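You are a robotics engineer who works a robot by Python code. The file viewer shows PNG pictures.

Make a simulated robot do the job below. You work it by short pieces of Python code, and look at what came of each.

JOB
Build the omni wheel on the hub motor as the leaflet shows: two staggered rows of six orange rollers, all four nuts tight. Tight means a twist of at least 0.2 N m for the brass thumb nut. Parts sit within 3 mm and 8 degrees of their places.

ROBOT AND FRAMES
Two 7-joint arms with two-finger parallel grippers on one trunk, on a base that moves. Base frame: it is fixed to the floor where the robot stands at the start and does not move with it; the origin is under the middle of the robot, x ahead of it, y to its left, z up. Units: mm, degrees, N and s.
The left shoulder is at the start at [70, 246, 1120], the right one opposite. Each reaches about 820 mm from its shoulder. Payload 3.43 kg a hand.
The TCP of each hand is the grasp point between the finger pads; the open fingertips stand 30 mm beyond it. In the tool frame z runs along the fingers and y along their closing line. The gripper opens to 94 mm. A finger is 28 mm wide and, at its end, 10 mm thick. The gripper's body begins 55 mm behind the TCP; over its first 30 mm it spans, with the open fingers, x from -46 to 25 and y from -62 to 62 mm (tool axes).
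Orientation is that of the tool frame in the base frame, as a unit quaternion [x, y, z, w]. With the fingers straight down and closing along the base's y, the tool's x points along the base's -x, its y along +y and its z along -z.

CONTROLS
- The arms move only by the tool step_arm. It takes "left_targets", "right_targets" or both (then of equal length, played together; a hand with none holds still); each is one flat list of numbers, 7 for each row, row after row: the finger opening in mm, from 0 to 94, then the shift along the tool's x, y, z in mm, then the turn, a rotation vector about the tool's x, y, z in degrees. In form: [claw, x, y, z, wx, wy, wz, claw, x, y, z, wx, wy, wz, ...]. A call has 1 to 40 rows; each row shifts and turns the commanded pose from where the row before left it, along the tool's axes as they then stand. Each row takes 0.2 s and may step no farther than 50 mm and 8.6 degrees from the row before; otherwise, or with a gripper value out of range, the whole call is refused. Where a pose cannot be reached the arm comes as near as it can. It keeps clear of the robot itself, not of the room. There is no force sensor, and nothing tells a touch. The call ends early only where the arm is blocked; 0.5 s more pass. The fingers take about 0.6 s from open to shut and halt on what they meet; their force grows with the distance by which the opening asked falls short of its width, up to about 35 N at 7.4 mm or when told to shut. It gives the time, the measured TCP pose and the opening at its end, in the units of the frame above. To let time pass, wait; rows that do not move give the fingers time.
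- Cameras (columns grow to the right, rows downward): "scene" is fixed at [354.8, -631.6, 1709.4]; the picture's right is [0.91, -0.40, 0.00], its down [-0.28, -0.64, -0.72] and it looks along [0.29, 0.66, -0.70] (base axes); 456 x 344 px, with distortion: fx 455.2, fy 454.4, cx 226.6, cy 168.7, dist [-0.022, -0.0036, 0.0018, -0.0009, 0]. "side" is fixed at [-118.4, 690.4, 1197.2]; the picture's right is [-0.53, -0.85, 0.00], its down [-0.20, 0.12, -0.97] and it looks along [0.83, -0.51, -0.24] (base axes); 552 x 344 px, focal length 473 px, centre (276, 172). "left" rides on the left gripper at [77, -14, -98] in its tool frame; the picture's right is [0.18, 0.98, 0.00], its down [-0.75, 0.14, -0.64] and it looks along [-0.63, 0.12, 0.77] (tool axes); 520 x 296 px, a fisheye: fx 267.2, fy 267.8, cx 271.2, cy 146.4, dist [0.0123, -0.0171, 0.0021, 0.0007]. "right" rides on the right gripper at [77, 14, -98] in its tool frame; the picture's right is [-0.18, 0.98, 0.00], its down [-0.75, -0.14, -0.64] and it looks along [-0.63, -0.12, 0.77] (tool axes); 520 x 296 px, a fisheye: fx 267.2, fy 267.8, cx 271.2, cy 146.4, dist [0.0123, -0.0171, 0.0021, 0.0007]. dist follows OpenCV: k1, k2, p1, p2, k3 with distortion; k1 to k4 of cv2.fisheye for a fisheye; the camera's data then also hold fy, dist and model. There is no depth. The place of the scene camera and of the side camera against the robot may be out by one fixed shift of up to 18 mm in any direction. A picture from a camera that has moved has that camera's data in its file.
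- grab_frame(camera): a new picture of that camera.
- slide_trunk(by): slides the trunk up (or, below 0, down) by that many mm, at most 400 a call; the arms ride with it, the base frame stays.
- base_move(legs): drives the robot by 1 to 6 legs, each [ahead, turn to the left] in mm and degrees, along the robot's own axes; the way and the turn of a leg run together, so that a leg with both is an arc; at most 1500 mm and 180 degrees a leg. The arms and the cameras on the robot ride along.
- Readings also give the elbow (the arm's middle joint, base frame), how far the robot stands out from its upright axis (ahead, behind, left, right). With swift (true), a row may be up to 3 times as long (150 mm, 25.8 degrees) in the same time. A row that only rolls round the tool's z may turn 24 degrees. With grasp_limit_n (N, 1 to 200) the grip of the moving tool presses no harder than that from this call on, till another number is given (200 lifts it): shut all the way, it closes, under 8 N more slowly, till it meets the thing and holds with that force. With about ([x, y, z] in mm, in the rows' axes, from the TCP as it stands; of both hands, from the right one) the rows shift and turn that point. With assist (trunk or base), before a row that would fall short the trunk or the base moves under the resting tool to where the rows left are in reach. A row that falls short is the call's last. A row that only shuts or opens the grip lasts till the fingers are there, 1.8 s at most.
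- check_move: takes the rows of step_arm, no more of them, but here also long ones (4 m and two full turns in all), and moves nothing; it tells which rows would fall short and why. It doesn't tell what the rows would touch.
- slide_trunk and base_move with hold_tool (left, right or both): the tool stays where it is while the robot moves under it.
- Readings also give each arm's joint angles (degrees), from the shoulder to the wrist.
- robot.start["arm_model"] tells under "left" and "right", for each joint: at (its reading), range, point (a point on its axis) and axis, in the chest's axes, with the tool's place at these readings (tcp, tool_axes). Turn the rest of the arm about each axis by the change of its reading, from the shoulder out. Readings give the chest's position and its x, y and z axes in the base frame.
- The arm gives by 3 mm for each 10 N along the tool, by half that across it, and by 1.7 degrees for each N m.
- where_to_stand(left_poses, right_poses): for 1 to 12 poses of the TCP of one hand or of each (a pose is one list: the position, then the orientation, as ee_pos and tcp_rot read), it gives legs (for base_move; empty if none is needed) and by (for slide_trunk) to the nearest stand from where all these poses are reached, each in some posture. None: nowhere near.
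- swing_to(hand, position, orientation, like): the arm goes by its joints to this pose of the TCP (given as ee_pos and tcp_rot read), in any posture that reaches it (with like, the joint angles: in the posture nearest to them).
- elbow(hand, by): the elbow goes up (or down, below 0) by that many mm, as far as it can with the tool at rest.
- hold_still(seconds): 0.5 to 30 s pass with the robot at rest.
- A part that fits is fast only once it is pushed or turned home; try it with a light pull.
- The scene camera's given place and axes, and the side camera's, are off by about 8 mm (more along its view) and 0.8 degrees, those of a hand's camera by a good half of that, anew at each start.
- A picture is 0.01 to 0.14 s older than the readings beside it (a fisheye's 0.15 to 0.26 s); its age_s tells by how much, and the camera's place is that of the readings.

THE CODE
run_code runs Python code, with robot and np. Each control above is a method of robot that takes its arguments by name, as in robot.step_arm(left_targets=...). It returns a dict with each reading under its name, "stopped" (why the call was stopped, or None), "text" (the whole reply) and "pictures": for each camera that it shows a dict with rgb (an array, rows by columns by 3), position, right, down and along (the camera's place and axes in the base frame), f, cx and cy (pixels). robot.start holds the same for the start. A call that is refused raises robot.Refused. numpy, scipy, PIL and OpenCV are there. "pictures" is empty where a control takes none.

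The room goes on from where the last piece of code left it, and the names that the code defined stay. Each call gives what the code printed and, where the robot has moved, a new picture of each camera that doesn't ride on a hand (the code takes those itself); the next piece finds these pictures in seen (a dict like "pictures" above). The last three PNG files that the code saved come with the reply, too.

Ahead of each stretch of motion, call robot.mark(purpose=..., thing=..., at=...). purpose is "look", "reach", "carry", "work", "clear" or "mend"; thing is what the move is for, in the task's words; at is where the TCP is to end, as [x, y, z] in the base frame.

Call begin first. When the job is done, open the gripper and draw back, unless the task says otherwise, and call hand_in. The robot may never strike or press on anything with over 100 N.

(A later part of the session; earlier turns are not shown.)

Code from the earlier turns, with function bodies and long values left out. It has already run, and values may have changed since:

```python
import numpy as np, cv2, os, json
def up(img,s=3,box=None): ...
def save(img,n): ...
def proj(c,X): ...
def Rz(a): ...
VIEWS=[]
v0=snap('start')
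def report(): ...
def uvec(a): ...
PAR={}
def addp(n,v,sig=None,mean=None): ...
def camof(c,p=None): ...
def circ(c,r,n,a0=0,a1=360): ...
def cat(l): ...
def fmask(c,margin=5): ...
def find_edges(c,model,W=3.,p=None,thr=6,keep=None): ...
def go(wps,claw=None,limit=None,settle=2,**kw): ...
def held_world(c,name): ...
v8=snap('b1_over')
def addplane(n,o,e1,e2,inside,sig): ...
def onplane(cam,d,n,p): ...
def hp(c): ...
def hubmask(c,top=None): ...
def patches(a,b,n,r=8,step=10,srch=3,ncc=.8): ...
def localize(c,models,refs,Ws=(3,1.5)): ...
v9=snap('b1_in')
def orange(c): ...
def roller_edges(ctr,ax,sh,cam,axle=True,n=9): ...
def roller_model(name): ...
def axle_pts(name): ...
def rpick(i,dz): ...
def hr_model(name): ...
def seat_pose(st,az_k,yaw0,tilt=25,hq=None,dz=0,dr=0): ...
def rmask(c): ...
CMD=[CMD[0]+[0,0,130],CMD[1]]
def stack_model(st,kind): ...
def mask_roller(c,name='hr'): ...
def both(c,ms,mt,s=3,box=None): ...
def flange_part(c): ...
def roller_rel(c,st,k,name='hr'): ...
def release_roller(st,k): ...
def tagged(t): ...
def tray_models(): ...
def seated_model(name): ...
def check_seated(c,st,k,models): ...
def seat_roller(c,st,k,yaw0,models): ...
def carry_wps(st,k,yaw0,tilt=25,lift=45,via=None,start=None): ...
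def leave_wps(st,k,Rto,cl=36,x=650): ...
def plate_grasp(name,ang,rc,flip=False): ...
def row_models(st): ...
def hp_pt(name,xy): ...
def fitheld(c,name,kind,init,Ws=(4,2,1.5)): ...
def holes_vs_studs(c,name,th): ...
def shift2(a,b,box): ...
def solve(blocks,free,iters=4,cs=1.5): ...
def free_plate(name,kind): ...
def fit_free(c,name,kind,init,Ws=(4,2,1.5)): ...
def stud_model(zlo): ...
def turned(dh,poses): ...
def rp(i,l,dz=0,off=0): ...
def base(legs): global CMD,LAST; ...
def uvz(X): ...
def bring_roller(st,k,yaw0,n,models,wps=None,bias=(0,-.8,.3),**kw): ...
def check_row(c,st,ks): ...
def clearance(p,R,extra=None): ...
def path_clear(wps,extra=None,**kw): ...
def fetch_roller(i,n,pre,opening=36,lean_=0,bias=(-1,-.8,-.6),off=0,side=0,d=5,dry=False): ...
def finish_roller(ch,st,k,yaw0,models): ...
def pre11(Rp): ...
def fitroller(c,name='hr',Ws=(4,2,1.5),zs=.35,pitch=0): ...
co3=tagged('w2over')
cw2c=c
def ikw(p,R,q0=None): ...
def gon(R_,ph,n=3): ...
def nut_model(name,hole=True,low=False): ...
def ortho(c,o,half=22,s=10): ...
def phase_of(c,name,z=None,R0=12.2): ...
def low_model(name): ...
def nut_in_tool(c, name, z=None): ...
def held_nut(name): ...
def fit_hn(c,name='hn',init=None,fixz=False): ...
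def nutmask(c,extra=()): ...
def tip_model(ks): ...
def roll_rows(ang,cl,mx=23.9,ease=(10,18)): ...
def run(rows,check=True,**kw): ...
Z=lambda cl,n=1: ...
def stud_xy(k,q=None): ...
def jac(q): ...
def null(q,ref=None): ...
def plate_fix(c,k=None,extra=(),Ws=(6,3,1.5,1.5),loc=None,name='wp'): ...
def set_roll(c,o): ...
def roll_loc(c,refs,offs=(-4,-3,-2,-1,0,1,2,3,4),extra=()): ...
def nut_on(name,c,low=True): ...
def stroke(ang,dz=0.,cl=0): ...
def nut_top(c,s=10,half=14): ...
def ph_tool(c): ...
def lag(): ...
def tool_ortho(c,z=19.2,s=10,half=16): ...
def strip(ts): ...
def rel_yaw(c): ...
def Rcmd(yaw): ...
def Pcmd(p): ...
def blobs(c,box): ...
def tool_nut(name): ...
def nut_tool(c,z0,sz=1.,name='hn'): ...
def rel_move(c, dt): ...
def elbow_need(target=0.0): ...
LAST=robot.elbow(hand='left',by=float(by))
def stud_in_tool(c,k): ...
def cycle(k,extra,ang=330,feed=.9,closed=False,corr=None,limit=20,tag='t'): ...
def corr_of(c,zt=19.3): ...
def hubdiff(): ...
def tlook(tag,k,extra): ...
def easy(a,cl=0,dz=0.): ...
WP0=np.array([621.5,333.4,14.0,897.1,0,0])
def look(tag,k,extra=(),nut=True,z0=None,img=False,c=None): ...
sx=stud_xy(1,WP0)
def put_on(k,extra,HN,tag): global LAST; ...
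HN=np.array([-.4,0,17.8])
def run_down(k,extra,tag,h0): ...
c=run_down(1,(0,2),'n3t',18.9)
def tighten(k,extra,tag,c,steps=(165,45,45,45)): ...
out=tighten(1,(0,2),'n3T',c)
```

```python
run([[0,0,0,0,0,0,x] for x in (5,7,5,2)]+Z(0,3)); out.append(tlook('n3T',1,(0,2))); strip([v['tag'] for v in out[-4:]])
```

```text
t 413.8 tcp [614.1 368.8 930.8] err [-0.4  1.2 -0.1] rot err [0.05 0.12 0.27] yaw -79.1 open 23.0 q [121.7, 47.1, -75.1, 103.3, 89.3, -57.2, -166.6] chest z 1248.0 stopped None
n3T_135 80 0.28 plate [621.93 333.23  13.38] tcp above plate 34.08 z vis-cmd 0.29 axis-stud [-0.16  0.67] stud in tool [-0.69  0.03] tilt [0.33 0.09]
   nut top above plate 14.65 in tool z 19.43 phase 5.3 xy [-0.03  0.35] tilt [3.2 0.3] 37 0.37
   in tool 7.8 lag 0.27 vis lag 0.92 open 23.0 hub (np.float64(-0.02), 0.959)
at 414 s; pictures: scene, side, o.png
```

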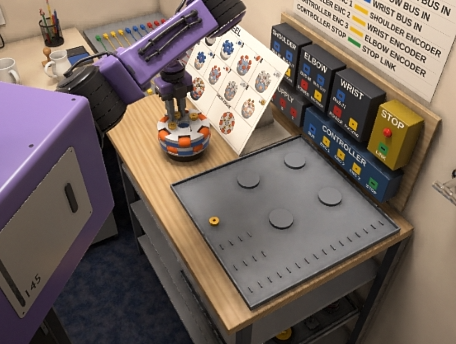

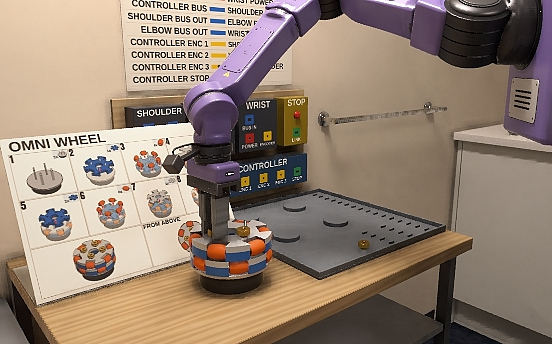

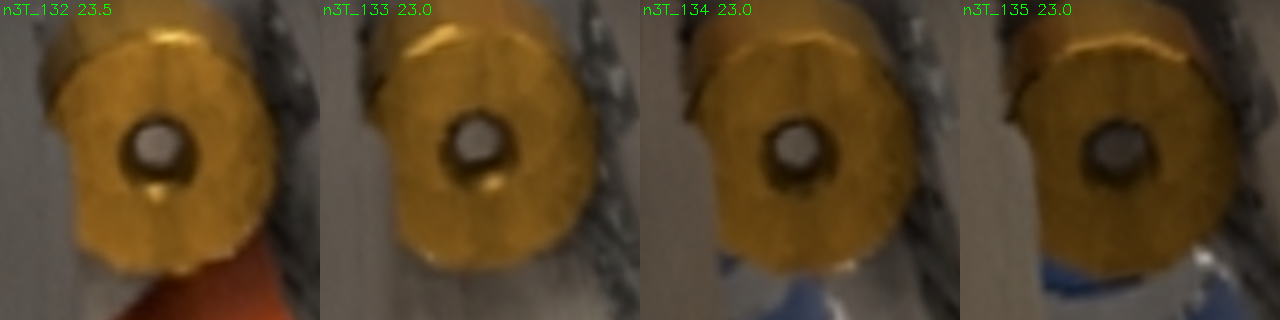

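```python
run([[33,0,0,0,0,0,0]]+stroke(-146,0,33)+Z(33,1)+[[0,0,0,0,0,0,0]]+easy(45)+Z(0,2),grasp_limit_n=200)
out.append(tlook('n3T',1,(0,2)))
run(easy(45)+Z(0,2)); out.append(tlook('n3T',1,(0,2)))
strip([v['tag'] for v in out[-4:]])
```

```text
t 418.5 tcp [614.  369.8 931.4] err [-0.5  2.2  0.5] rot err [-0.05  0.35  0.55] yaw 22.1 open 22.9 q [120.7, 47.1, -74.5, 102.9, 89.6, -57.5, -64.9] chest z 1250.9 stopped None
n3T_136 82 0.25 plate [621.82 333.06  13.04] tcp above plate 34.9 z vis-cmd 1.11 axis-stud [0.1  0.88] stud in tool [ 0.43 -0.78] tilt [0.05 0.16]
   nut top above plate 15.5 in tool z 19.4 phase 3.4 xy [-0.32  0.59] tilt [-1.1  2.4] 42 0.25
   in tool -5.7 lag 0.55 vis lag 1.53 open 22.9 hub (np.float64(-0.01), 0.961)
t 420.0 tcp [613.7 369.8 931.3] err [-0.8  2.2  0.4] rot err [-0.05  0.35 -0.03] yaw -23.4 open 23.5 q [121.6, 47.2, -74.8, 103.0, 88.8, -57.0, -110.5] chest z 1250.3 stopped None
n3T_137 91 0.34 plate [621.57 333.16  12.79] tcp above plate 34.61 z vis-cmd 0.82 axis-stud [-0.14  0.59] stud in tool [-0.37 -0.49] tilt [0.04 0.1 ]
   nut top above plate 14.99 in tool z 19.62 phase 21.7 xy [-0.    0.51] tilt [1.5 2.8] 40 0.22
   in tool -2.1 lag -0.03 vis lag 1.26 open 23.5 hub (np.float64(-0.02), 0.955)
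at 420 s; pictures: scene, side, o.png
```

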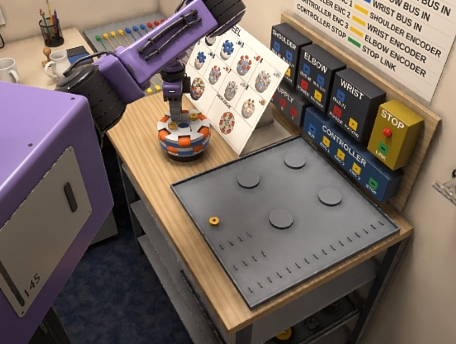

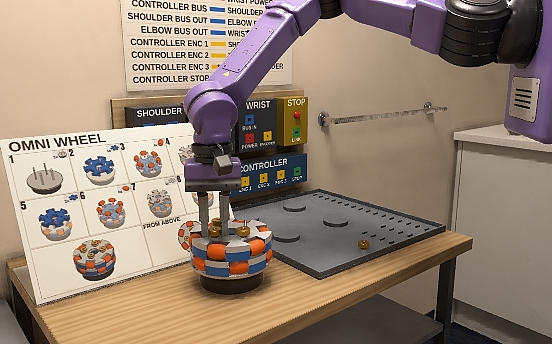

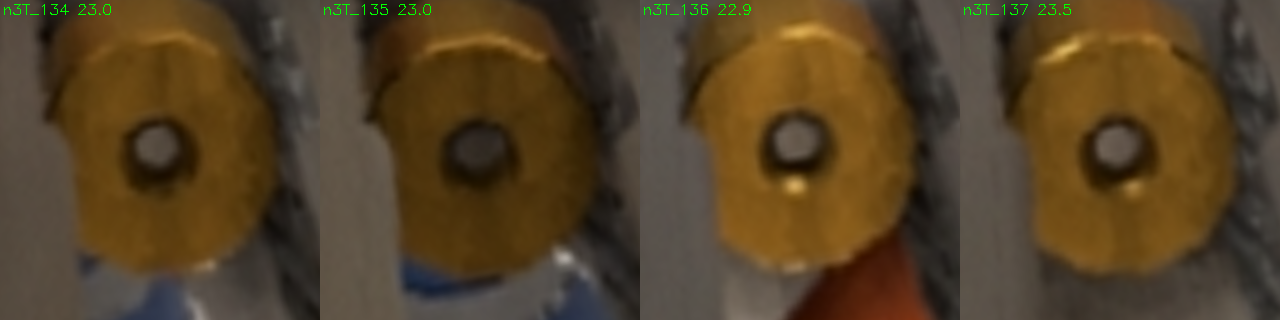

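```python
run([[0,0,0,0,0,0,x] for x in (4,4,2)]+Z(0,3)); out.append(tlook('n3T',1,(0,2))); strip([v['tag'] for v in out[-4:]])
```

```text
t 421.3 tcp [613.8 369.8 931.3] err [-0.7  2.2  0.4] rot err [-0.05  0.35  0.41] yaw -33.0 open 23.5 q [122.0, 47.3, -74.9, 103.0, 88.3, -56.6, -120.1] chest z 1250.3 stopped None
n3T_138 82 0.28 plate [622.56 333.12  13.26] tcp above plate 34.48 z vis-cmd 0.69 axis-stud [0.01 0.57] stud in tool [-0.3  -0.48] tilt [-0.09  0.08]
   nut top above plate 14.53 in tool z 19.94 phase 26.9 xy [0.09 0.44] tilt [1.5 2.4] 42 0.3
   in tool 13.3 lag 0.41 vis lag 1.06 open 23.5 hub (np.float64(-0.02), 0.953)
at 421 s; pictures: scene, side, o.png
```

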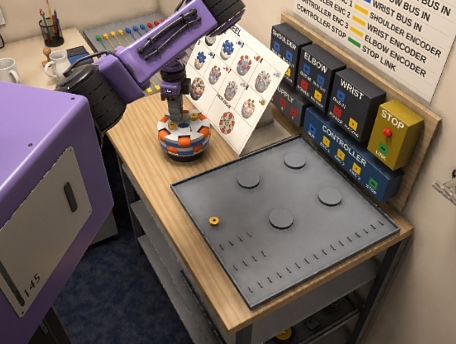

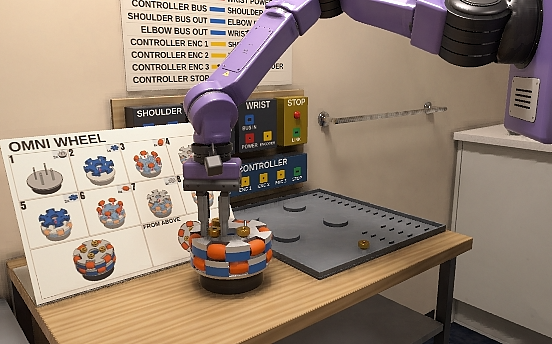

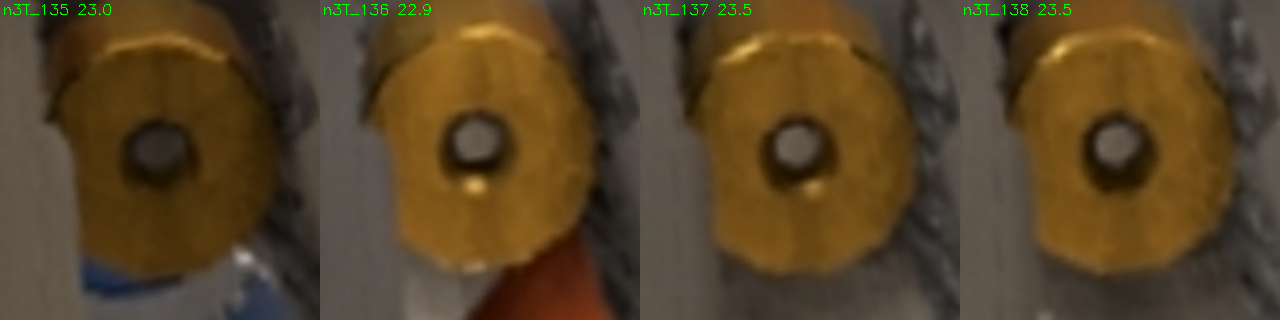

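```python
robot.mark(purpose='clear',thing='third brass thumb nut',at=[613.,368.5,965.])
run([[34,0,0,0,0,0,0]],check=False)
N4=np.array([597.3,28.3]); yawp=82.
wps=[(CMD[0]+[0,0,30],Rcmd(-28),34),([622,230,956],Rcmd(20),38),(Pcmd([N4[0]+3,N4[1]+18,888]),Rcmd(yawp-4),38),(Pcmd([*N4,863]),Rcmd(yawp),38)]
print(path_clear(wps,blend=14,w=8.3))
robot.mark(purpose='reach',thing='fourth brass thumb nut',at=[float(N4[0]),float(N4[1]),839.5])
go(wps,blend=14,vend=6,settle=2,w=8.3)
c=tagged('n4pre'); cn4=c; save(up(c['rgb'],2),'o.png'); q=nut_tool(c,LAST['left_ee_pos'][2]-819.4,1.5)
```

```text
t 421.9 tcp [614.  369.8 931.2] err [-0.5  2.2  0.3] rot err [-0.05  0.35 -0.21] yaw -33.6 open 34.2 q [122.0, 47.3, -74.9, 103.0, 88.3, -56.6, -120.7] chest z 1250.3 stopped None
(array([135.7, 260.4]), 'every row is in reach')
t 425.8 tcp [596.7  29.  860.5] err [-2.4  1.2 -0.7] rot err [-0.2   0.52 -0.35] yaw 81.6 open 38.3 q [121.3, 13.6, -26.0, 134.7, 135.1, -23.2, -29.8] chest z 1250.0 stopped None
nut in tool [-0.28  0.21 41.86 12.44 -0.1  -0.06] +- [0.27 0.08 0.51 1.87] 56 0.37
at 426 s; pictures: scene, side, o.png
```

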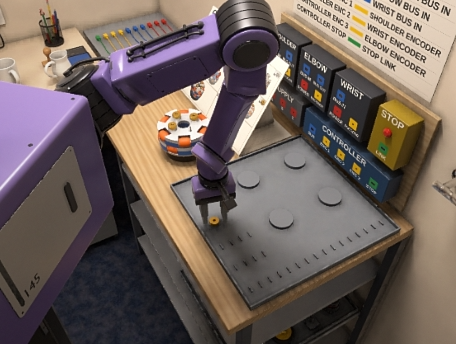

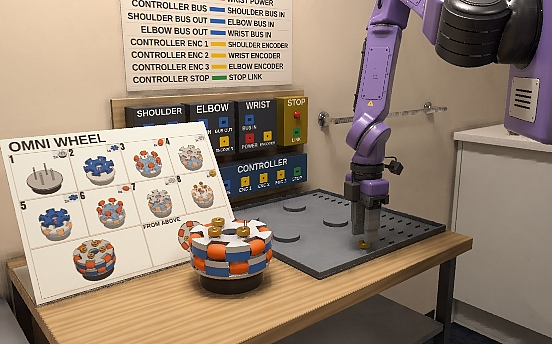

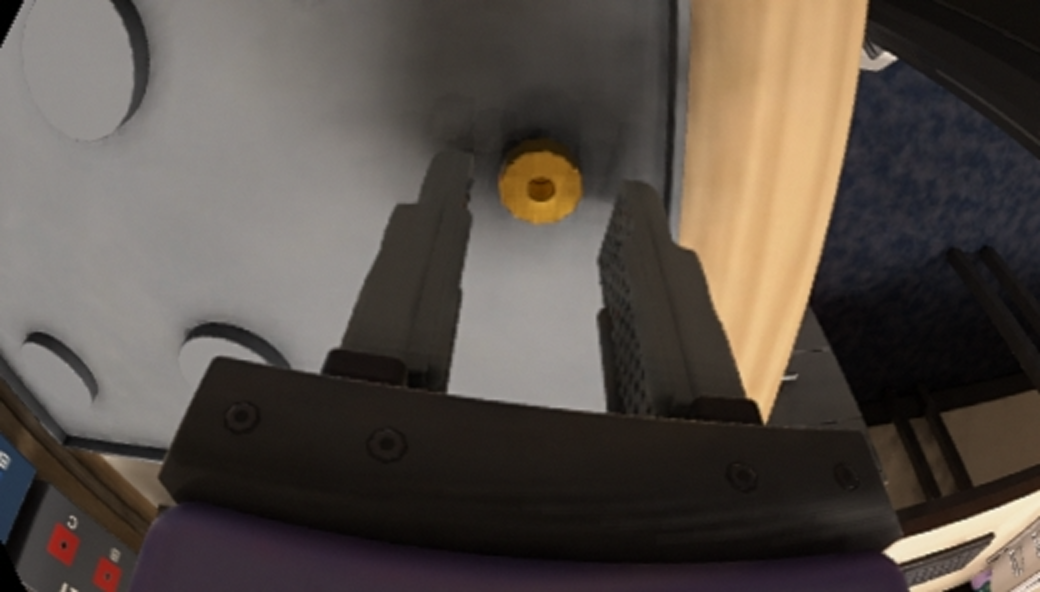

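```python
dw=rel_move(cn4,[0,.6,21.8])
go([(CMD[0]+dw*[1,1,.6],Rcmd(97),36),(CMD[0]+dw,Rcmd(99.5),34)],v=12,w=7,acc=6,vend=2,blend=3)
c=tagged('n4at'); q=nut_tool(c,19.6,2.)
```

```text
t 427.4 tcp [596.7  27.2 839.4] err [-1.8 -0.6 -0. ] rot err [ 0.19  0.45 -0.09] yaw 99.4 open 34.1 q [118.0, 17.6, -23.3, 131.8, 143.9, -22.0, -22.6] chest z 1250.0 stopped None
nut in tool [-0.89 -0.41 19.82 30.42  0.55 -0.12] +- [0.26 0.07 0.42 1.69] 55 0.35
at 427 s; pictures: scene, side
```

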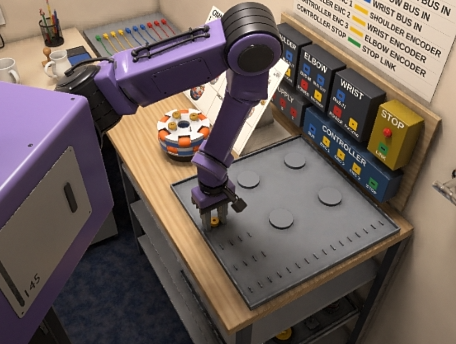

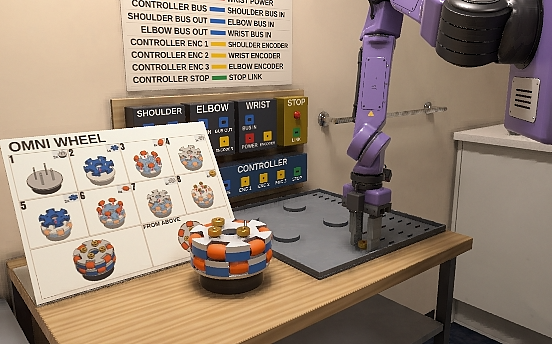

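```python
run([[0,0,0,0,0,0,0]],check=False,grasp_limit_n=20)
c=tagged('n4grip'); q1=nut_tool(c,19.6,2.)
assert 22.5<LAST['left_opening']<24.5
k=3; sx=stud_xy(3,WP0); y0=251.
wps=[(CMD[0]+[0,0,34],Rcmd(104)),([630,200,960],Rcmd(190)),(Pcmd([*sx,962]),Rcmd(y0-5)),(Pcmd([*sx,947]),Rcmd(y0))]
print(path_clear(wps,blend=20,w=8.3))
robot.mark(purpose='carry',thing='fourth brass thumb nut',at=[float(sx[0]),float(sx[1]),935.5])
go(wps,blend=20,vend=5,settle=2,w=8.3)
c=look('n4hov',3,extra=(0,1,2),nut=False,img=True); q2=nut_tool(c,19.6,2.); print(null(np.array(LAST['left_joint angles']))[6],LAST['left_elbow'],elbow_need())
```

```text
t 428.4 tcp [597.1  27.1 839.1] err [-1.4 -0.7 -0.3] rot err [ 0.11  0.36 -0.17] yaw 99.3 open 23.4 q [118.0, 17.6, -23.2, 131.7, 143.9, -21.8, -22.5] chest z 1250.0 stopped None
nut in tool [-1.01 -0.04 19.38 26.55 -0.47  0.12] +- [0.33 0.09 0.54 2.35] 40 0.31
(array([126.8, 223. ]), 'every row is in reach')
t 433.8 tcp [630.5 297.6 943.3] err [-1.5 -0.4 -1.9] rot err [ 0.18  0.23 -0.22] yaw -109.2 open 23.4 q [131.8, 36.9, -72.1, 114.3, 80.2, -45.2, 166.1] chest z 1252.1 stopped None
n4hov_142 68 0.23 plate [622.06 333.61  13.53] tcp above plate 48.04 z vis-cmd -0.06 axis-stud [ 0.49 -0.72] stud in tool [ 0.52 -0.7 ] tilt [0.07 0.26]
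nut in tool [-1.37  0.06 19.66  0.17  0.17  2.16] +- [0.34 0.1  0.56 2.75] 36 0.29
0.11603143302149782 [622.8, 75.3, 1388.5] (np.float64(-24.144670204729067), array([122.63292682,  34.39514092, -70.80489782, 114.303656  ,  90.28386553, -53.01432299, 165.19326536]))
at 434 s; pictures: scene, side, o.png
```

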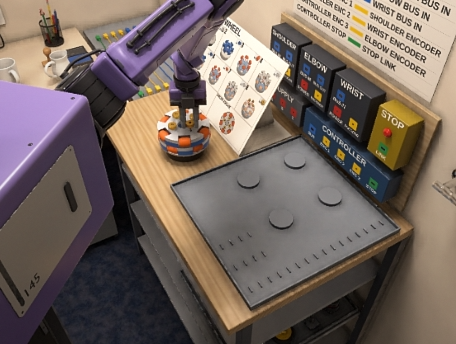

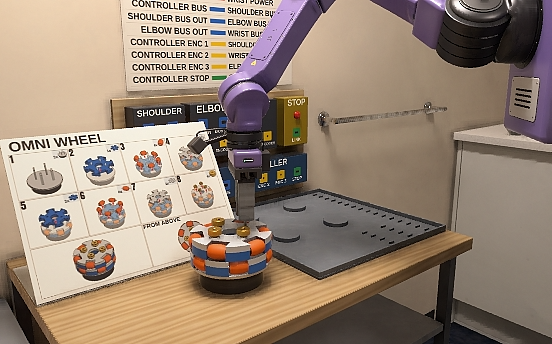

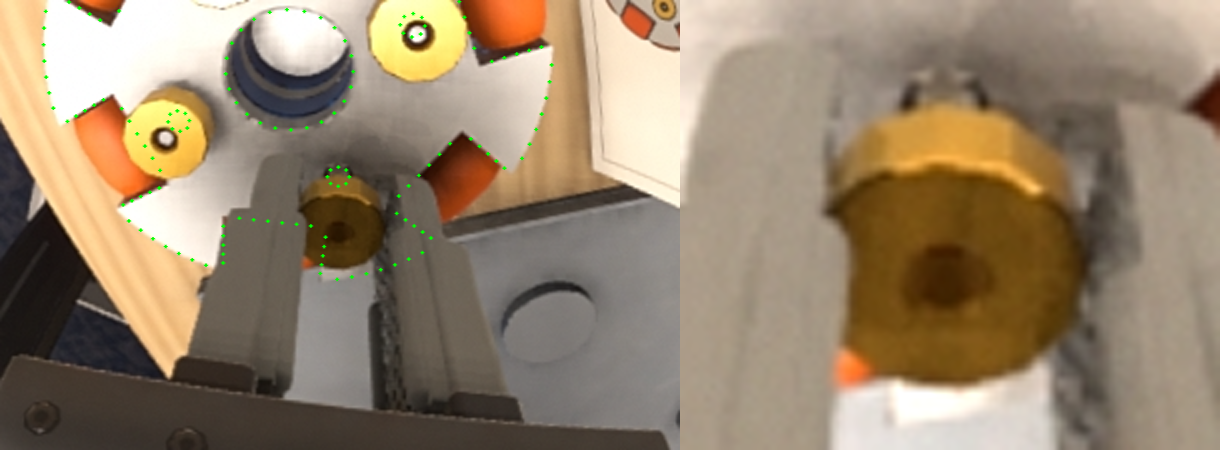

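```python
HN=np.array([-.8,0,19.0])
c=put_on(3,(0,1,2),HN,'n4in')
```

```text
t 434.7 tcp [630.6 297.3 943.3] err [-1.4 -0.7 -1.9] rot err [ 0.27  0.3  -0.38] yaw -109.4 open 23.4 q [122.6, 34.1, -71.1, 114.5, 90.2, -53.4, 165.3] chest z 1248.6 stopped None
n4in_143 70 0.27 plate [622.23 332.44  13.42] tcp above plate 47.67 z vis-cmd -0.43 axis-stud [0.2  0.24] stud in tool [-0.29 -0.11] tilt [0.02 0.32]
off [ 0.4750452  -0.10405215] gap 2.972255743147386
t 435.7 tcp [629.8 299.2 937.6] err [-2.3  0.8 -0.9] rot err [ 0.18  0.23 -0.22] yaw -109.2 open 23.4 q [122.3, 35.1, -70.2, 113.9, 90.5, -52.5, 164.7] chest z 1248.7 stopped None
n4in_144 69 0.27 plate [621.93 334.06  13.52] tcp above plate 41.87 z vis-cmd 0.45 axis-stud [0.53 0.51] stud in tool [-0.65 -0.34] tilt [0.11 0.25]
[ 0.11701636 -0.33846663] nut top 22.87320567232939
t 436.6 tcp [630.9 300.1 934.4] err [-1.2  1.7  0.6] rot err [ 0.18  0.23 -0.22] yaw -109.2 open 23.4 q [122.1, 35.7, -69.7, 113.5, 90.6, -52.1, 164.4] chest z 1248.7 stopped None
n4in_145 68 0.28 plate [622.53 333.89  13.51] tcp above plate 37.9 z vis-cmd 1.2 axis-stud [0.18 1.09] stud in tool [-1.09  0.19] tilt [0.07 0.33]
   nut top above plate 18.69 in tool z 19.21 phase 3.9 xy [0.11 0.25] tilt [ 2.9 -1.1] 41 0.44
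at 437 s; pictures: scene, side, o.png
```

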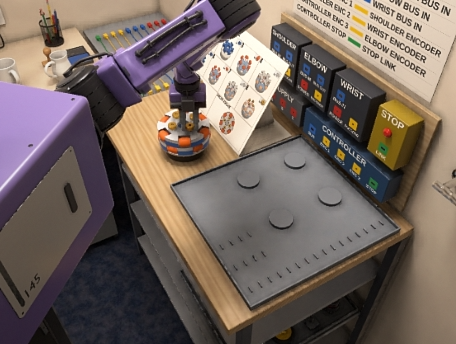

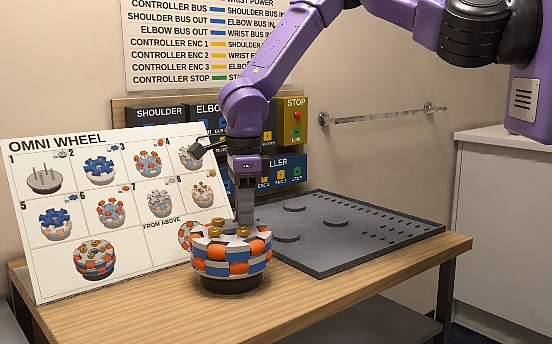

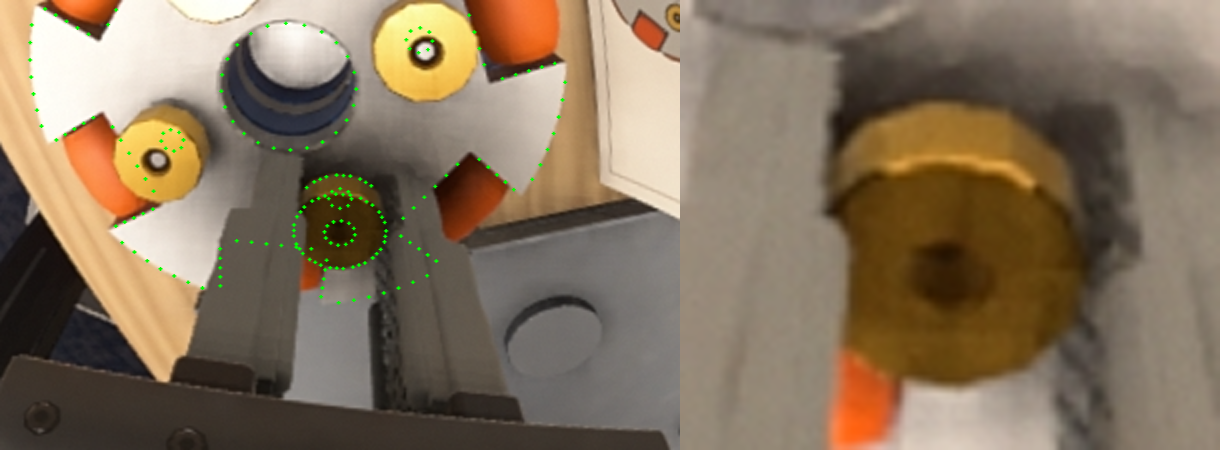

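```python
robot.mark(purpose='work',thing='fourth brass thumb nut',at=[float(sx[0]),float(sx[1]),930.5])
c=run_down(3,(0,1,2),'n4t',18.9)
```

```text
t 443.9 tcp [630.3 299.1 933.2] err [-1.8  0.7 -0.2] rot err [0.02 0.26 0.2 ] yaw -108.8 open 33.0 q [121.4, 36.2, -69.0, 113.1, 91.2, -52.1, 164.5] chest z 1251.2 stopped None
n4t_146 63 0.33 plate [620.89 333.96  15.3 ] tcp above plate 35.58 z vis-cmd -0.73 axis-stud [0.49 0.57] stud in tool [-0.7  -0.28] tilt [0.1  0.07]
   nut top above plate 18.01 in tool z 17.56 phase 3.5 xy [-0.12  0.4 ] tilt [ 4.3 -1.3] 54 0.28
0 [645.4, 59.0, 1354.3] [-0.34 -0.4   1.21] (np.float64(-0.02), 0.955) 7.7
t 452.2 tcp [629.9 298.4 932.3] err [-1.8  0.4 -1.4] rot err [0.27 0.3  0.04] yaw -109.0 open 33.3 q [122.2, 35.9, -69.4, 113.6, 90.6, -51.6, 164.3] chest z 1249.1 stopped None
n4t_147 68 0.3 plate [621.33 332.78  15.25] tcp above plate 36.42 z vis-cmd -0.2 axis-stud [0.24 0.38] stud in tool [-0.44 -0.11] tilt [0.15 0.24]
   nut top above plate 16.93 in tool z 19.49 phase 9.9 xy [-0.22  0.3 ] tilt [ 3.4 -2.1] 53 0.41
1 [645.9, 55.9, 1355.9] [-0.17 -0.27 -0.13] (np.float64(-0.03), 0.956) 14.1
t 460.3 tcp [630.7 298.9 932.4] err [-1.   0.9 -0.4] rot err [-0.05  0.35 -0.06] yaw -109.1 open 32.8 q [121.8, 36.0, -69.4, 113.3, 90.9, -52.2, 164.4] chest z 1248.6 stopped None
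n4t_148 70 0.3 plate [620.09 332.47  16.56] tcp above plate 35.29 z vis-cmd -0.43 axis-stud [-0.34  0.72] stud in tool [-0.57  0.55] tilt [ 0.1  -0.05]
   nut top above plate 15.92 in tool z 19.37 phase 11.7 xy [-0.25  0.36] tilt [ 3.4 -1.9] 51 0.31
2 [644.8, 57.8, 1354.7] [ 0.23 -0.5  -0.05] (np.float64(-0.03), 0.956) -12.7
t 468.2 tcp [630.  299.4 930.6] err [-1.7  1.4 -1.3] rot err [-0.05  0.35 -0.06] yaw -109.1 open 32.8 q [122.2, 36.2, -69.2, 113.3, 90.6, -51.6, 164.2] chest z 1249.4 stopped None
n4t_149 68 0.29 plate [619.95 332.38  16.68] tcp above plate 34.7 z vis-cmd -0.11 axis-stud [0.25 0.01] stud in tool [-0.09 -0.23] tilt [ 0.23 -0.09]
   nut top above plate 15.35 in tool z 19.35 phase 14.8 xy [-0.13  0.39] tilt [4. 0.] 53 0.34
3 [644.8, 57.3, 1355.9] [-0.17 -0.01 -0.04] (np.float64(-0.03), 0.957) -9.4
at 468 s; pictures: scene, side, o.png
```

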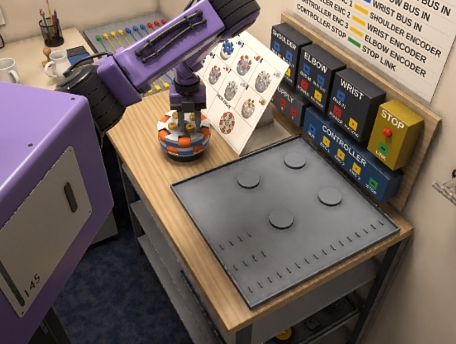

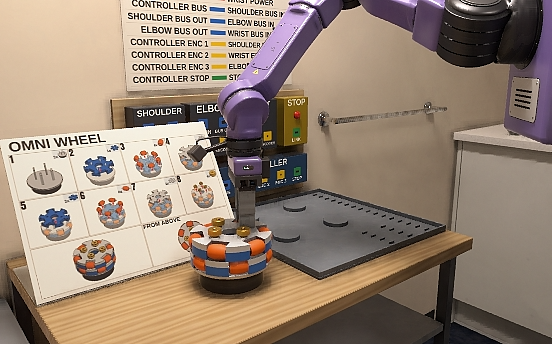

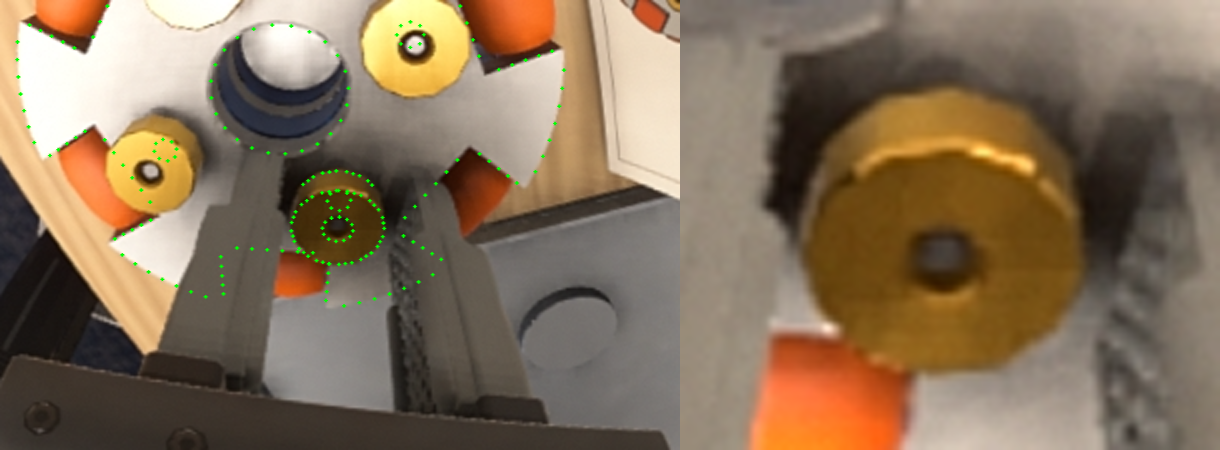

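```python
out=tighten(3,(0,1,2),'n4T',c,steps=(225,45,45))
```

```text
pre 12.17662285816646
t 471.9 tcp [630.9 299.1 930.3] err [-0.8  1.1 -1.6] rot err [ 0.05  0.48 -0.04] yaw 13.8 open 23.2 q [117.3, 34.7, -68.4, 113.2, 95.3, -55.6, -72.5] chest z 1250.1 stopped None
n4T_150 90 0.23 plate [622.58 333.53  12.25] tcp above plate 34.6 z vis-cmd -0.22 axis-stud [0.9  0.84] stud in tool [ 1.07 -0.61] tilt [0.04 0.18]
   nut top above plate 15.51 in tool z 19.08 phase 26.2 xy [-0.    0.48] tilt [-2.2  3.2] 38 0.27
   in tool -5.4 lag -0.04 vis lag 1.72 open 23.2 hub (np.float64(-0.0), 0.963)
t 473.4 tcp [630.5 298.9 930.3] err [-1.2  0.9 -1.6] rot err [-0.22  0.16  0.21] yaw -31.0 open 23.2 q [115.5, 34.4, -68.2, 113.1, 97.4, -57.4, -117.4] chest z 1251.3 stopped None
n4T_151 59 0.25 plate [622.67 332.44  12.53] tcp above plate 34.73 z vis-cmd -0.09 axis-stud [0.75 0.33] stud in tool [ 0.47 -0.66] tilt [ 0.19 -0.14]
   nut top above plate 15.47 in tool z 19.26 phase 9.3 xy [0.19 0.55] tilt [0.6 2.6] 40 0.26
   in tool -7.2 lag 0.21 vis lag 1.73 open 23.2 hub (np.float64(-0.01), 0.962)
t 474.9 tcp [629.8 298.7 930.5] err [-1.9  0.7 -1.4] rot err [-0.21  0.33  0.56] yaw -75.6 open 23.4 q [113.1, 33.7, -68.2, 113.0, 99.6, -60.0, -161.4] chest z 1249.9 stopped None
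n4T_152 63 0.26 plate [622.25 334.21  12.4 ] tcp above plate 34.31 z vis-cmd -0.51 axis-stud [0.38 0.1 ] stud in tool [-0.   -0.39] tilt [ 0.06 -0.22]
   nut top above plate 14.52 in tool z 19.79 phase 6.6 xy [0.32 0.16] tilt [3.5 1.1] 43 0.28
   in tool 4.8 lag 0.56 vis lag 1.95 open 23.4 hub (np.float64(-0.02), 0.961)
at 475 s; pictures: scene, side, o.png
```

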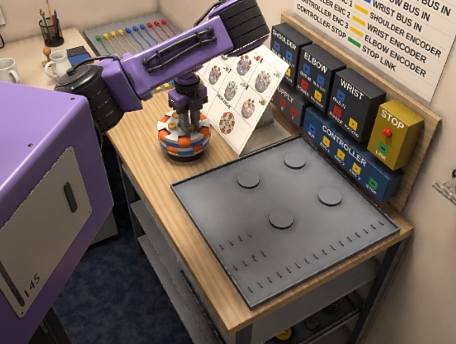

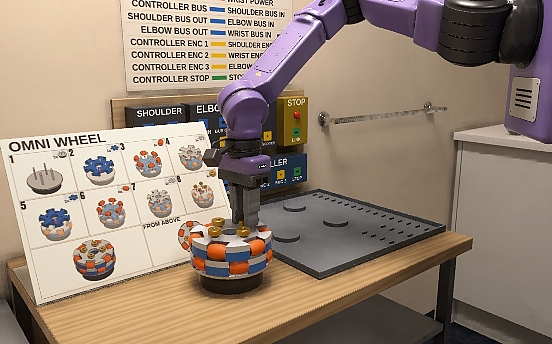

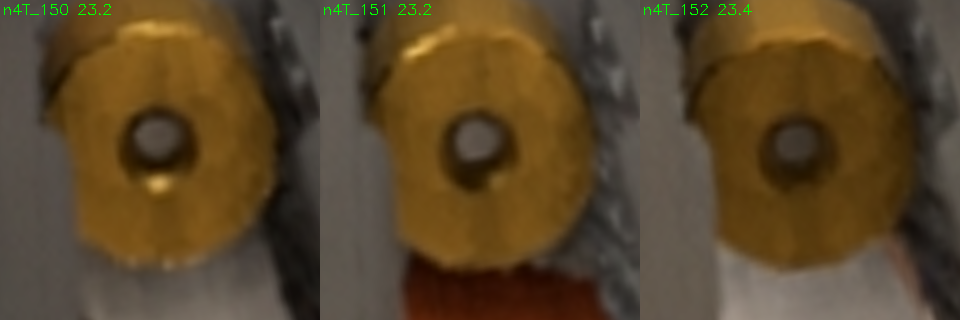

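```python
run([[33,0,0,0,0,0,0]]+stroke(-122,0,33)+Z(33,1)+[[0,0,0,0,0,0,0]]+easy(67)+Z(0,3),grasp_limit_n=200)
out.append(tlook('n4T',3,(0,1,2)))
run([[0,0,0,0,0,0,x] for x in (5,7,3)]+Z(0,3)); out.append(tlook('n4T',3,(0,1,2)))
strip([v['tag'] for v in out[-4:]])
```

```text
t 479.8 tcp [630.3 298.4 930.6] err [-1.4  0.4 -1.3] rot err [-0.   -0.01 -0.14] yaw -21.3 open 23.2 q [117.0, 34.6, -68.6, 113.3, 96.1, -56.4, -107.8] chest z 1249.2 stopped None
n4T_153 71 0.33 plate [622.66 333.43  13.39] tcp above plate 34.7 z vis-cmd -0.12 axis-stud [0.95 0.34] stud in tool [ 0.76 -0.67] tilt [ 0.26 -0.  ]
   nut top above plate 14.96 in tool z 19.74 phase 17.2 xy [0.07 0.48] tilt [ 1.3 -0.4] 39 0.33
   in tool -8.1 lag -0.14 vis lag 0.43 open 23.2 hub (np.float64(-0.02), 0.959)
t 481.1 tcp [630.2 298.3 930.5] err [-1.5  0.3 -1.4] rot err [-0.34  0.2   0.43] yaw -35.7 open 23.2 q [115.5, 34.6, -68.2, 113.0, 97.5, -57.6, -122.1] chest z 1252.8 stopped None
n4T_154 59 0.32 plate [621.23 331.82  13.14] tcp above plate 34.77 z vis-cmd -0.05 axis-stud [1.05 0.18] stud in tool [ 0.75 -0.76] tilt [ 0.08 -0.32]
   nut top above plate 15.76 in tool z 19.01 phase 14.8 xy [0.21 0.59] tilt [1.4 3.5] 38 0.2
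   in tool 3.7 lag 0.43 vis lag 1.27 open 23.2 hub (np.float64(-0.03), 0.958)
at 481 s; pictures: scene, side, o.png
```

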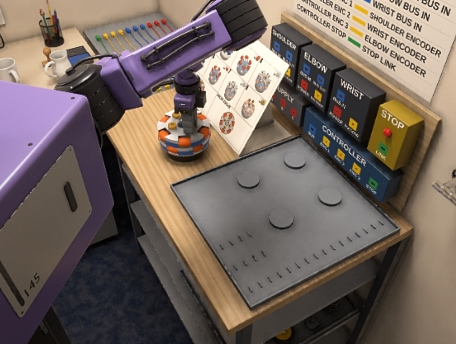

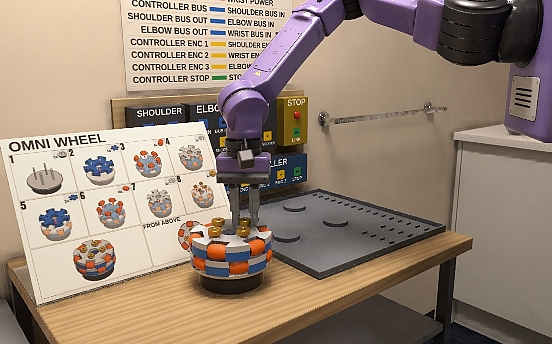

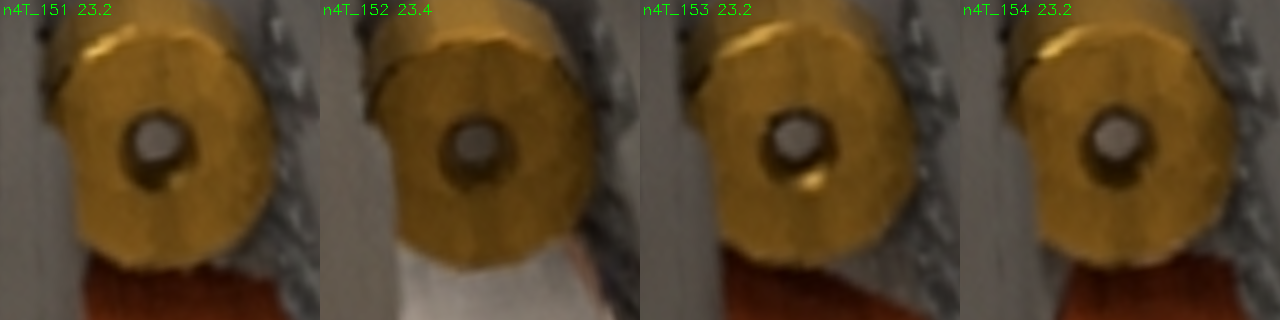

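```python
V={v['tag']:v for v in VIEWS}
def num(v): 
    try: return int(v['tag'].split('_')[-1])
    except: return -1
def nut_j(name,c):
    def f(p,cam):
        q=p[name]; w=c['wp']; o=np.r_[w[:2]+Rz(w[2]).apply([q[0],q[1],0])[:2],897.1+q[2]]; X,T=gon(p['shn'][0],q[3]+w[2]); return cat([(X+o,T),circ(o,p['shn'][1],12)])
    return f
def joint(k,lo,hi):
    vs=[v for v in VIEWS if 'wp' in v and lo<=num(v)<=hi]; u=36*uvec(90*k); res=[]
    for v in vs: v['mask']=fmask(v,2)
    for ph in (0,10,20):
        addp('nj',[u[0],u[1]+.4,14.5,ph],[1,1,2,30])
        for W in (2.5,1.5,1.5):
            B=[find_edges(v,nut_j('nj',v),W) for v in vs]; B=[b for b in B if len(b['idx'])>25]; s=solve(B,['nj'],2)
        res.append((s[1],s,PAR['nj'].copy(),len(B)))
    r=min(res,key=lambda r:r[0]); print('stud',k,(lo,hi),'views',r[3],'xy',(r[2][:2]-u[:2]).round(2),'top',r[2][2].round(2),'phase',round(r[2][3]%30,1),r[1])
joint(2,94,98); joint(2,104,119); joint(2,123,138); joint(2,142,154)
joint(0,117,119); joint(0,123,138); joint(0,142,154)
joint(1,136,138); joint(1,142,154); joint(3,152,154)
```

```text
stud 2 (94, 98) views 5 xy [-0.11  0.58] top 14.67 phase 1.9 (165, np.float64(0.5210958838848542))
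stud 2 (104, 119) views 11 xy [0.02 0.6 ] top 14.9 phase 16.4 (431, np.float64(0.5834210464699621))
stud 2 (123, 138) views 11 xy [0.04 0.37] top 14.33 phase 16.7 (425, np.float64(0.5764976813013551))
stud 2 (142, 154) views 13 xy [0.04 0.37] top 14.96 phase 24.6 (585, np.float64(0.6406385016076206))
stud 0 (117, 119) views 3 xy [0.04 0.81] top 14.9 phase 28.9 (89, np.float64(0.5261988435128844))
stud 0 (123, 138) views 3 xy [0.16 0.93] top 14.44 phase 11.9 (117, np.float64(0.5735225340848381))
stud 0 (142, 154) views 12 xy [0.17 0.59] top 14.55 phase 19.6 (473, np.float64(0.623839812765041))
stud 1 (136, 138) views 3 xy [-0.05  0.75] top 14.65 phase 23.0 (88, np.float64(0.48681562465075884))
stud 1 (142, 154) views 4 xy [0.53 0.88] top 14.15 phase 20.6 (184, np.float64(0.5428114798911674))
stud 3 (152, 154) views 3 xy [0.21 0.54] top 14.94 phase 29.4 (90, np.float64(0.5543703840999153))
at 481 s; pictures: none, as the robot has not moved
```

```python
robot.mark(purpose='clear',thing='fourth brass thumb nut',at=[630.,298.5,952.])
run([[34,0,0,0,0,0,0]],check=False)
s2=stud_xy(2,WP0); s3=stud_xy(3,WP0); z0=CMD[0][2]
tgt=np.r_[CMD[0][:2]+(s2-s3)-[.8,.3],z0-.5]
robot.mark(purpose='reach',thing='first brass thumb nut (check after all four are on)',at=[float(s2[0]),float(s2[1]),931.5])
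wps=[(CMD[0]+[0,0,22],Rcmd(-30),36),(tgt+[0,0,22],Rcmd(-3),38),(tgt,Rcmd(1),36)]
go(wps,blend=7,v=16,acc=7,vend=4,settle=2)
c=look('n1c',2,extra=(0,1,3),img=True); print(ph_tool(c))
```

```text
t 481.7 tcp [631.8 299.9 931.1] err [ 0.1  1.9 -0.8] rot err [ 0.14 -0.19 -0.19] yaw -36.4 open 34.1 q [115.5, 34.4, -68.2, 113.2, 97.9, -57.2, -123.1] chest z 1250.0 stopped None
t 484.0 tcp [585.  325.7 930. ] err [-2.3  1.8 -1.4] rot err [-0.05  0.01 -0.08] yaw 0.9 open 35.8 q [119.1, 40.9, -72.9, 115.0, 98.2, -56.6, -95.3] chest z 1249.8 stopped None
n1c_155 65 0.35 plate [621.54 331.94  13.29] tcp above plate 33.72 z vis-cmd -0.6 axis-stud [-1.39  0.83] stud in tool [-1.37 -0.85] tilt [ 0.42 -0.01]
   nut top above plate 14.61 in tool z 19.11 phase 18.2 xy [0.27 0.42] tilt [-0.2  1.8] 57 0.34
0.6
at 484 s; pictures: scene, side, o.png
```

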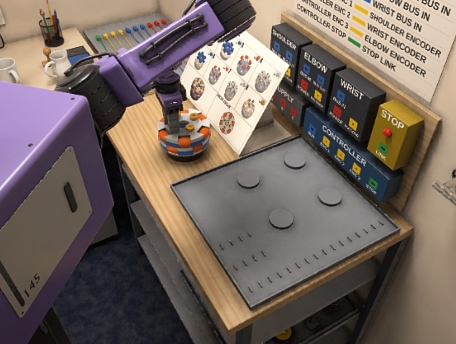

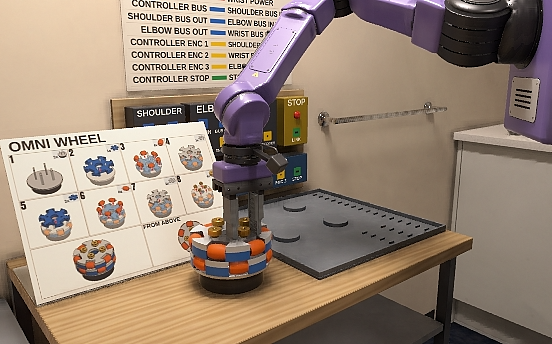

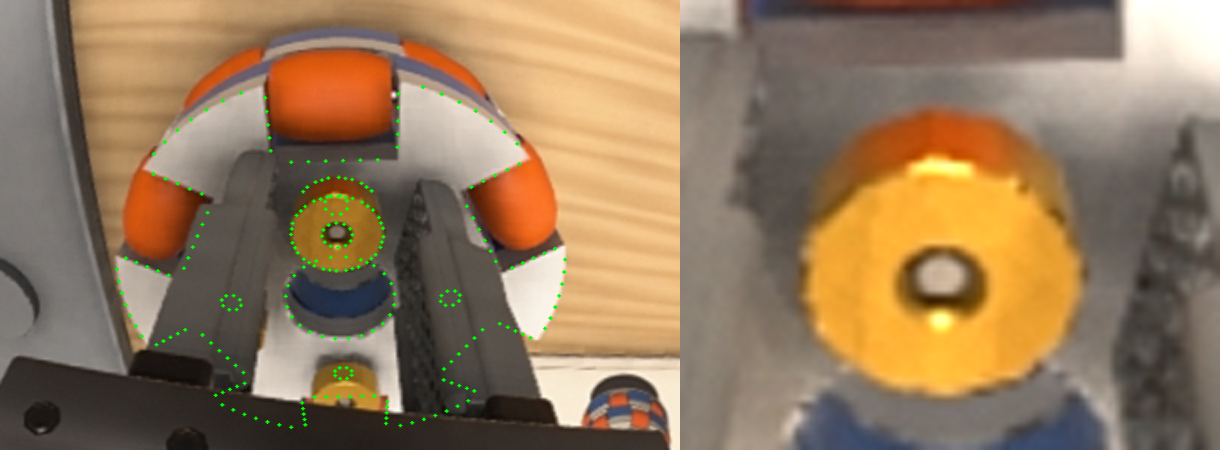

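```python
robot.mark(purpose='work',thing='first brass thumb nut (check)',at=[float(s2[0]),float(s2[1]),931.5])
out=[c]
run([[36,-.9,-.4,0,0,0,0],[0,0,0,0,0,0,0]]+[[0,0,0,0,0,0,x] for x in (4,5,3)]+Z(0,3),grasp_limit_n=200)
out.append(tlook('n1C',2,(0,1,3)))
strip([v['tag'] for v in out[-4:]])
```

```text
t 485.9 tcp [586.9 325.6 929.5] err [-1.3  2.1 -1.9] rot err [-0.08  0.01  0.33] yaw -10.7 open 23.4 q [118.0, 40.2, -72.7, 115.1, 98.9, -57.7, -106.2] chest z 1248.0 stopped None
n1C_156 71 0.23 plate [621.86 332.02  13.45] tcp above plate 33.35 z vis-cmd -0.98 axis-stud [0.09 0.46] stud in tool [-0.   -0.47] tilt [0.21 0.  ]
   nut top above plate 14.21 in tool z 19.14 phase 23.4 xy [0.17 0.32] tilt [-0.6 -0.6] 41 0.47
   in tool -12.3 lag 0.33 vis lag 0.75 open 23.4 hub (np.float64(0.0), 0.965)
at 486 s; pictures: scene, side, o.png
```

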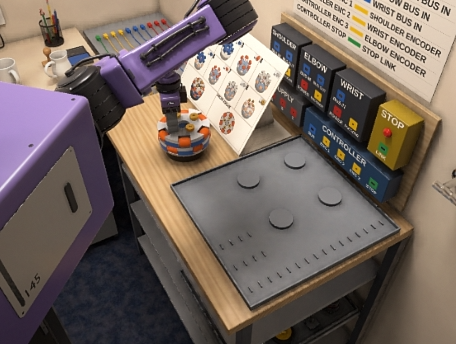

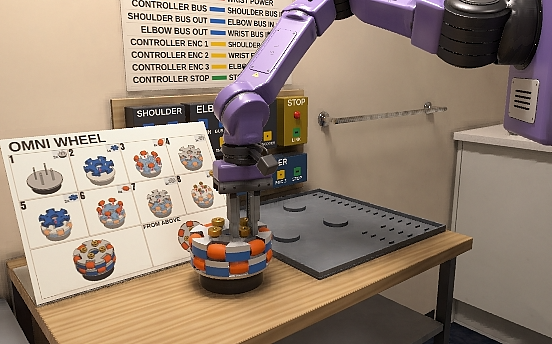

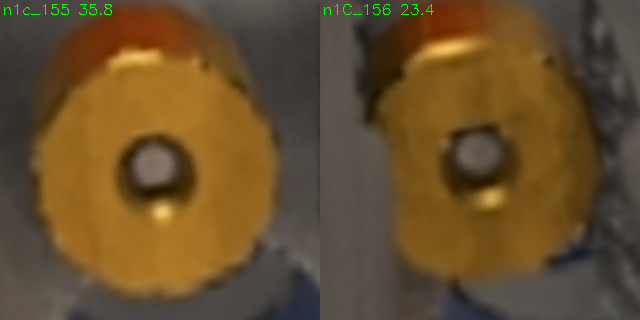

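```python
robot.mark(purpose='clear',thing='finished omni wheel',at=[565.,335.,1030.])
run([[36,0,0,0,0,0,0]],check=False)
wps=[(CMD[0]+[0,0,30],CMD[1],38),([567,335,1028],Rcmd(-5),80)]
print(path_clear(wps,blend=12))
go(wps,blend=12,settle=3)
c=tagged('final'); cf=c; save(up(c['rgb'],2),'final_hand.png')
s=robot.grab_frame(camera='scene')['pictures']['scene']; d=robot.grab_frame(camera='side')['pictures']['side']
save(np.hstack([up(s['rgb'],8,(145,95,225,170)),up(d['rgb'],6,(178,200,288,300))]),'final_fixed.png')
```

```text
t 486.9 tcp [585.9 324.9 929.8] err [-2.3  1.4 -1.6] rot err [-0.19  0.13 -0.25] yaw -11.3 open 36.4 q [118.0, 40.1, -72.8, 115.1, 98.8, -57.8, -106.6] chest z 1247.8 stopped None
(array([168.2, 298.8]), 'every row is in reach')
t 488.6 tcp [ 565.3  337.5 1027.2] err [-1.7  2.5 -0.8] rot err [0.05 0.   0.19] yaw -4.8 open 80.0 q [123.6, 32.6, -89.6, 120.1, 93.2, -70.9, -94.8] chest z 1248.9 stopped None
at 489 s; pictures: scene, side, final_hand.png, final_fixed.png
```

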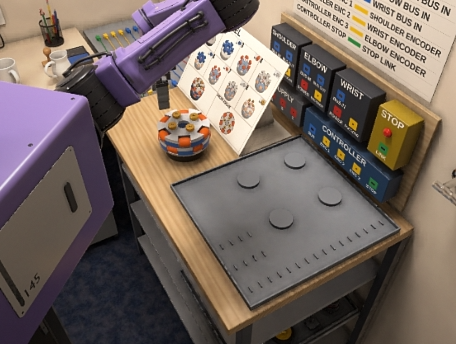

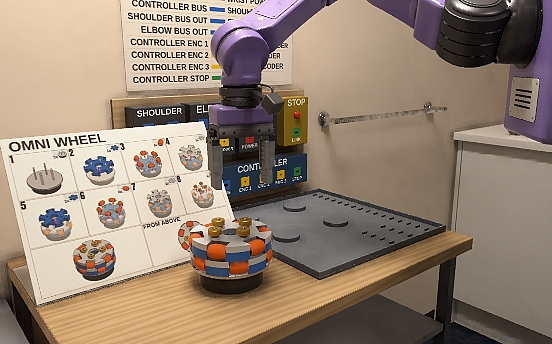

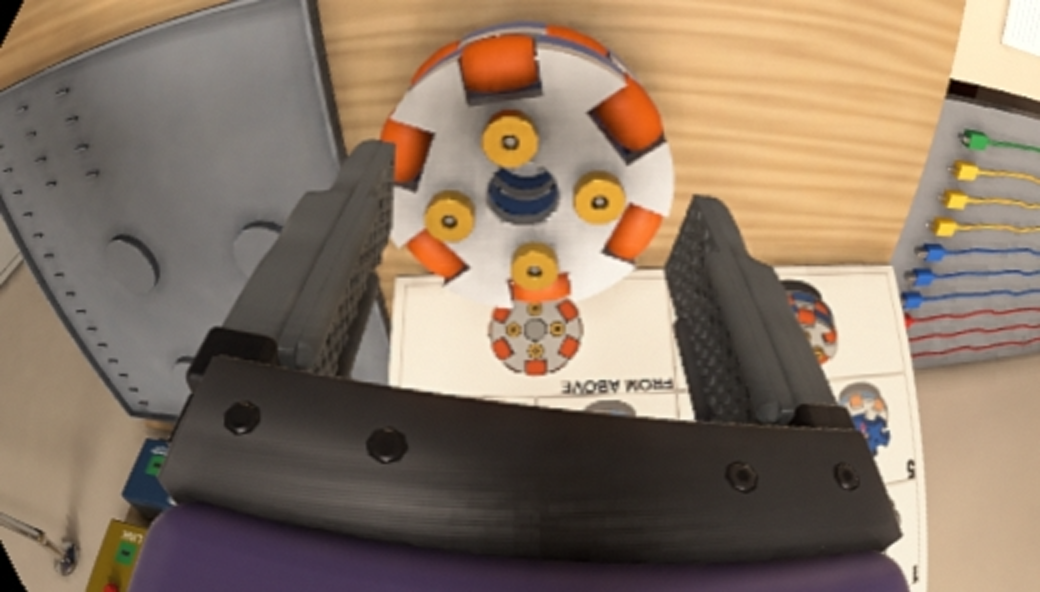

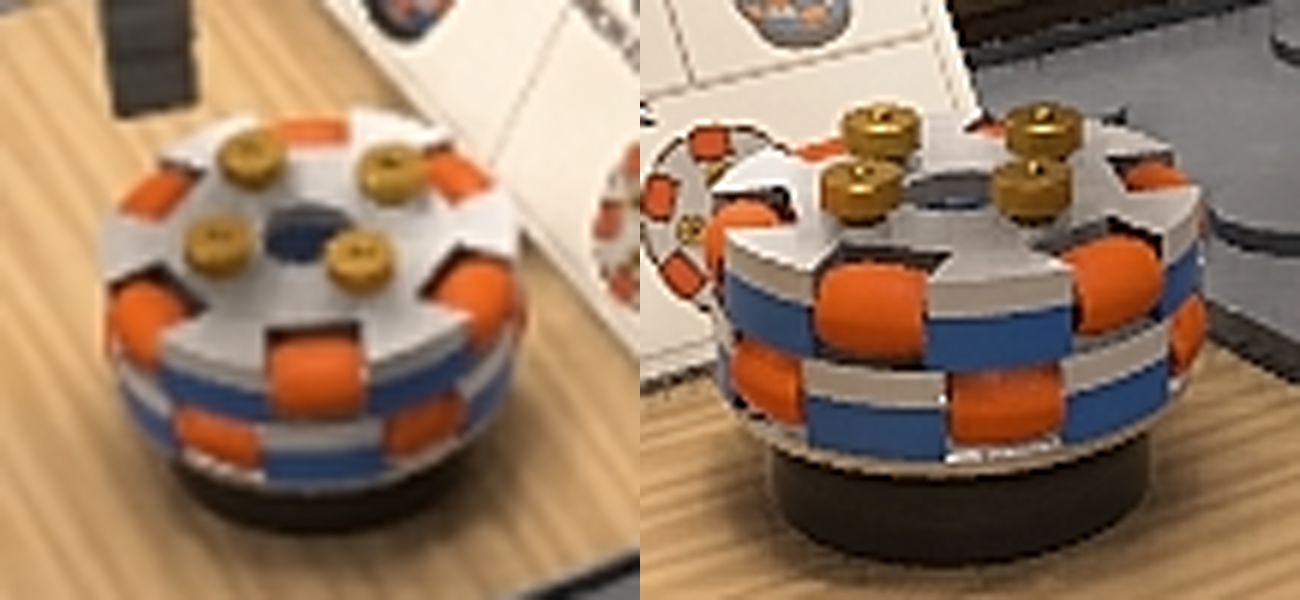

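```python
s0=robot.start['pictures']['scene']['rgb']; d0=robot.start['pictures']['side']['rgb']
save(np.vstack([np.hstack([s0,d0]),np.hstack([s['rgb'],d['rgb']])]),'cmp.png')
c=cf; c['mask']=fmask(c); c['top']=75
localize(c,[],[cw2c,co3,v8,v9,v0])
for j in range(4):
    P=np.r_[circ([*stud_xy(j,WP0),897],13.5,24)[0],circ([*stud_xy(j,WP0),913],13.5,24)[0]]; cv2.fillConvexPoly(c['mask'],cv2.convexHull(proj(camof(c),P).round().astype(np.int32)),1)
fit_free(c,'sF','w',[621.5,333.5,14,897,0,0])
```

```text
loc (0, 0) 443 [0.36 0.36 0.31 0.06 0.07 0.02]
final_157 visual-cmd [-0.88  1.11 -1.05] [-0.04  0.15 -0.29] visual-reading [ 0.82 -1.39 -0.25]
(131, np.float64(0.19682606601720093))
sF [621.51 332.39  13.32 896.27  -0.13   0.06] +- [0.14 0.05 0.07 0.27 0.19 0.17]
at 489 s; pictures: cmp.png
```

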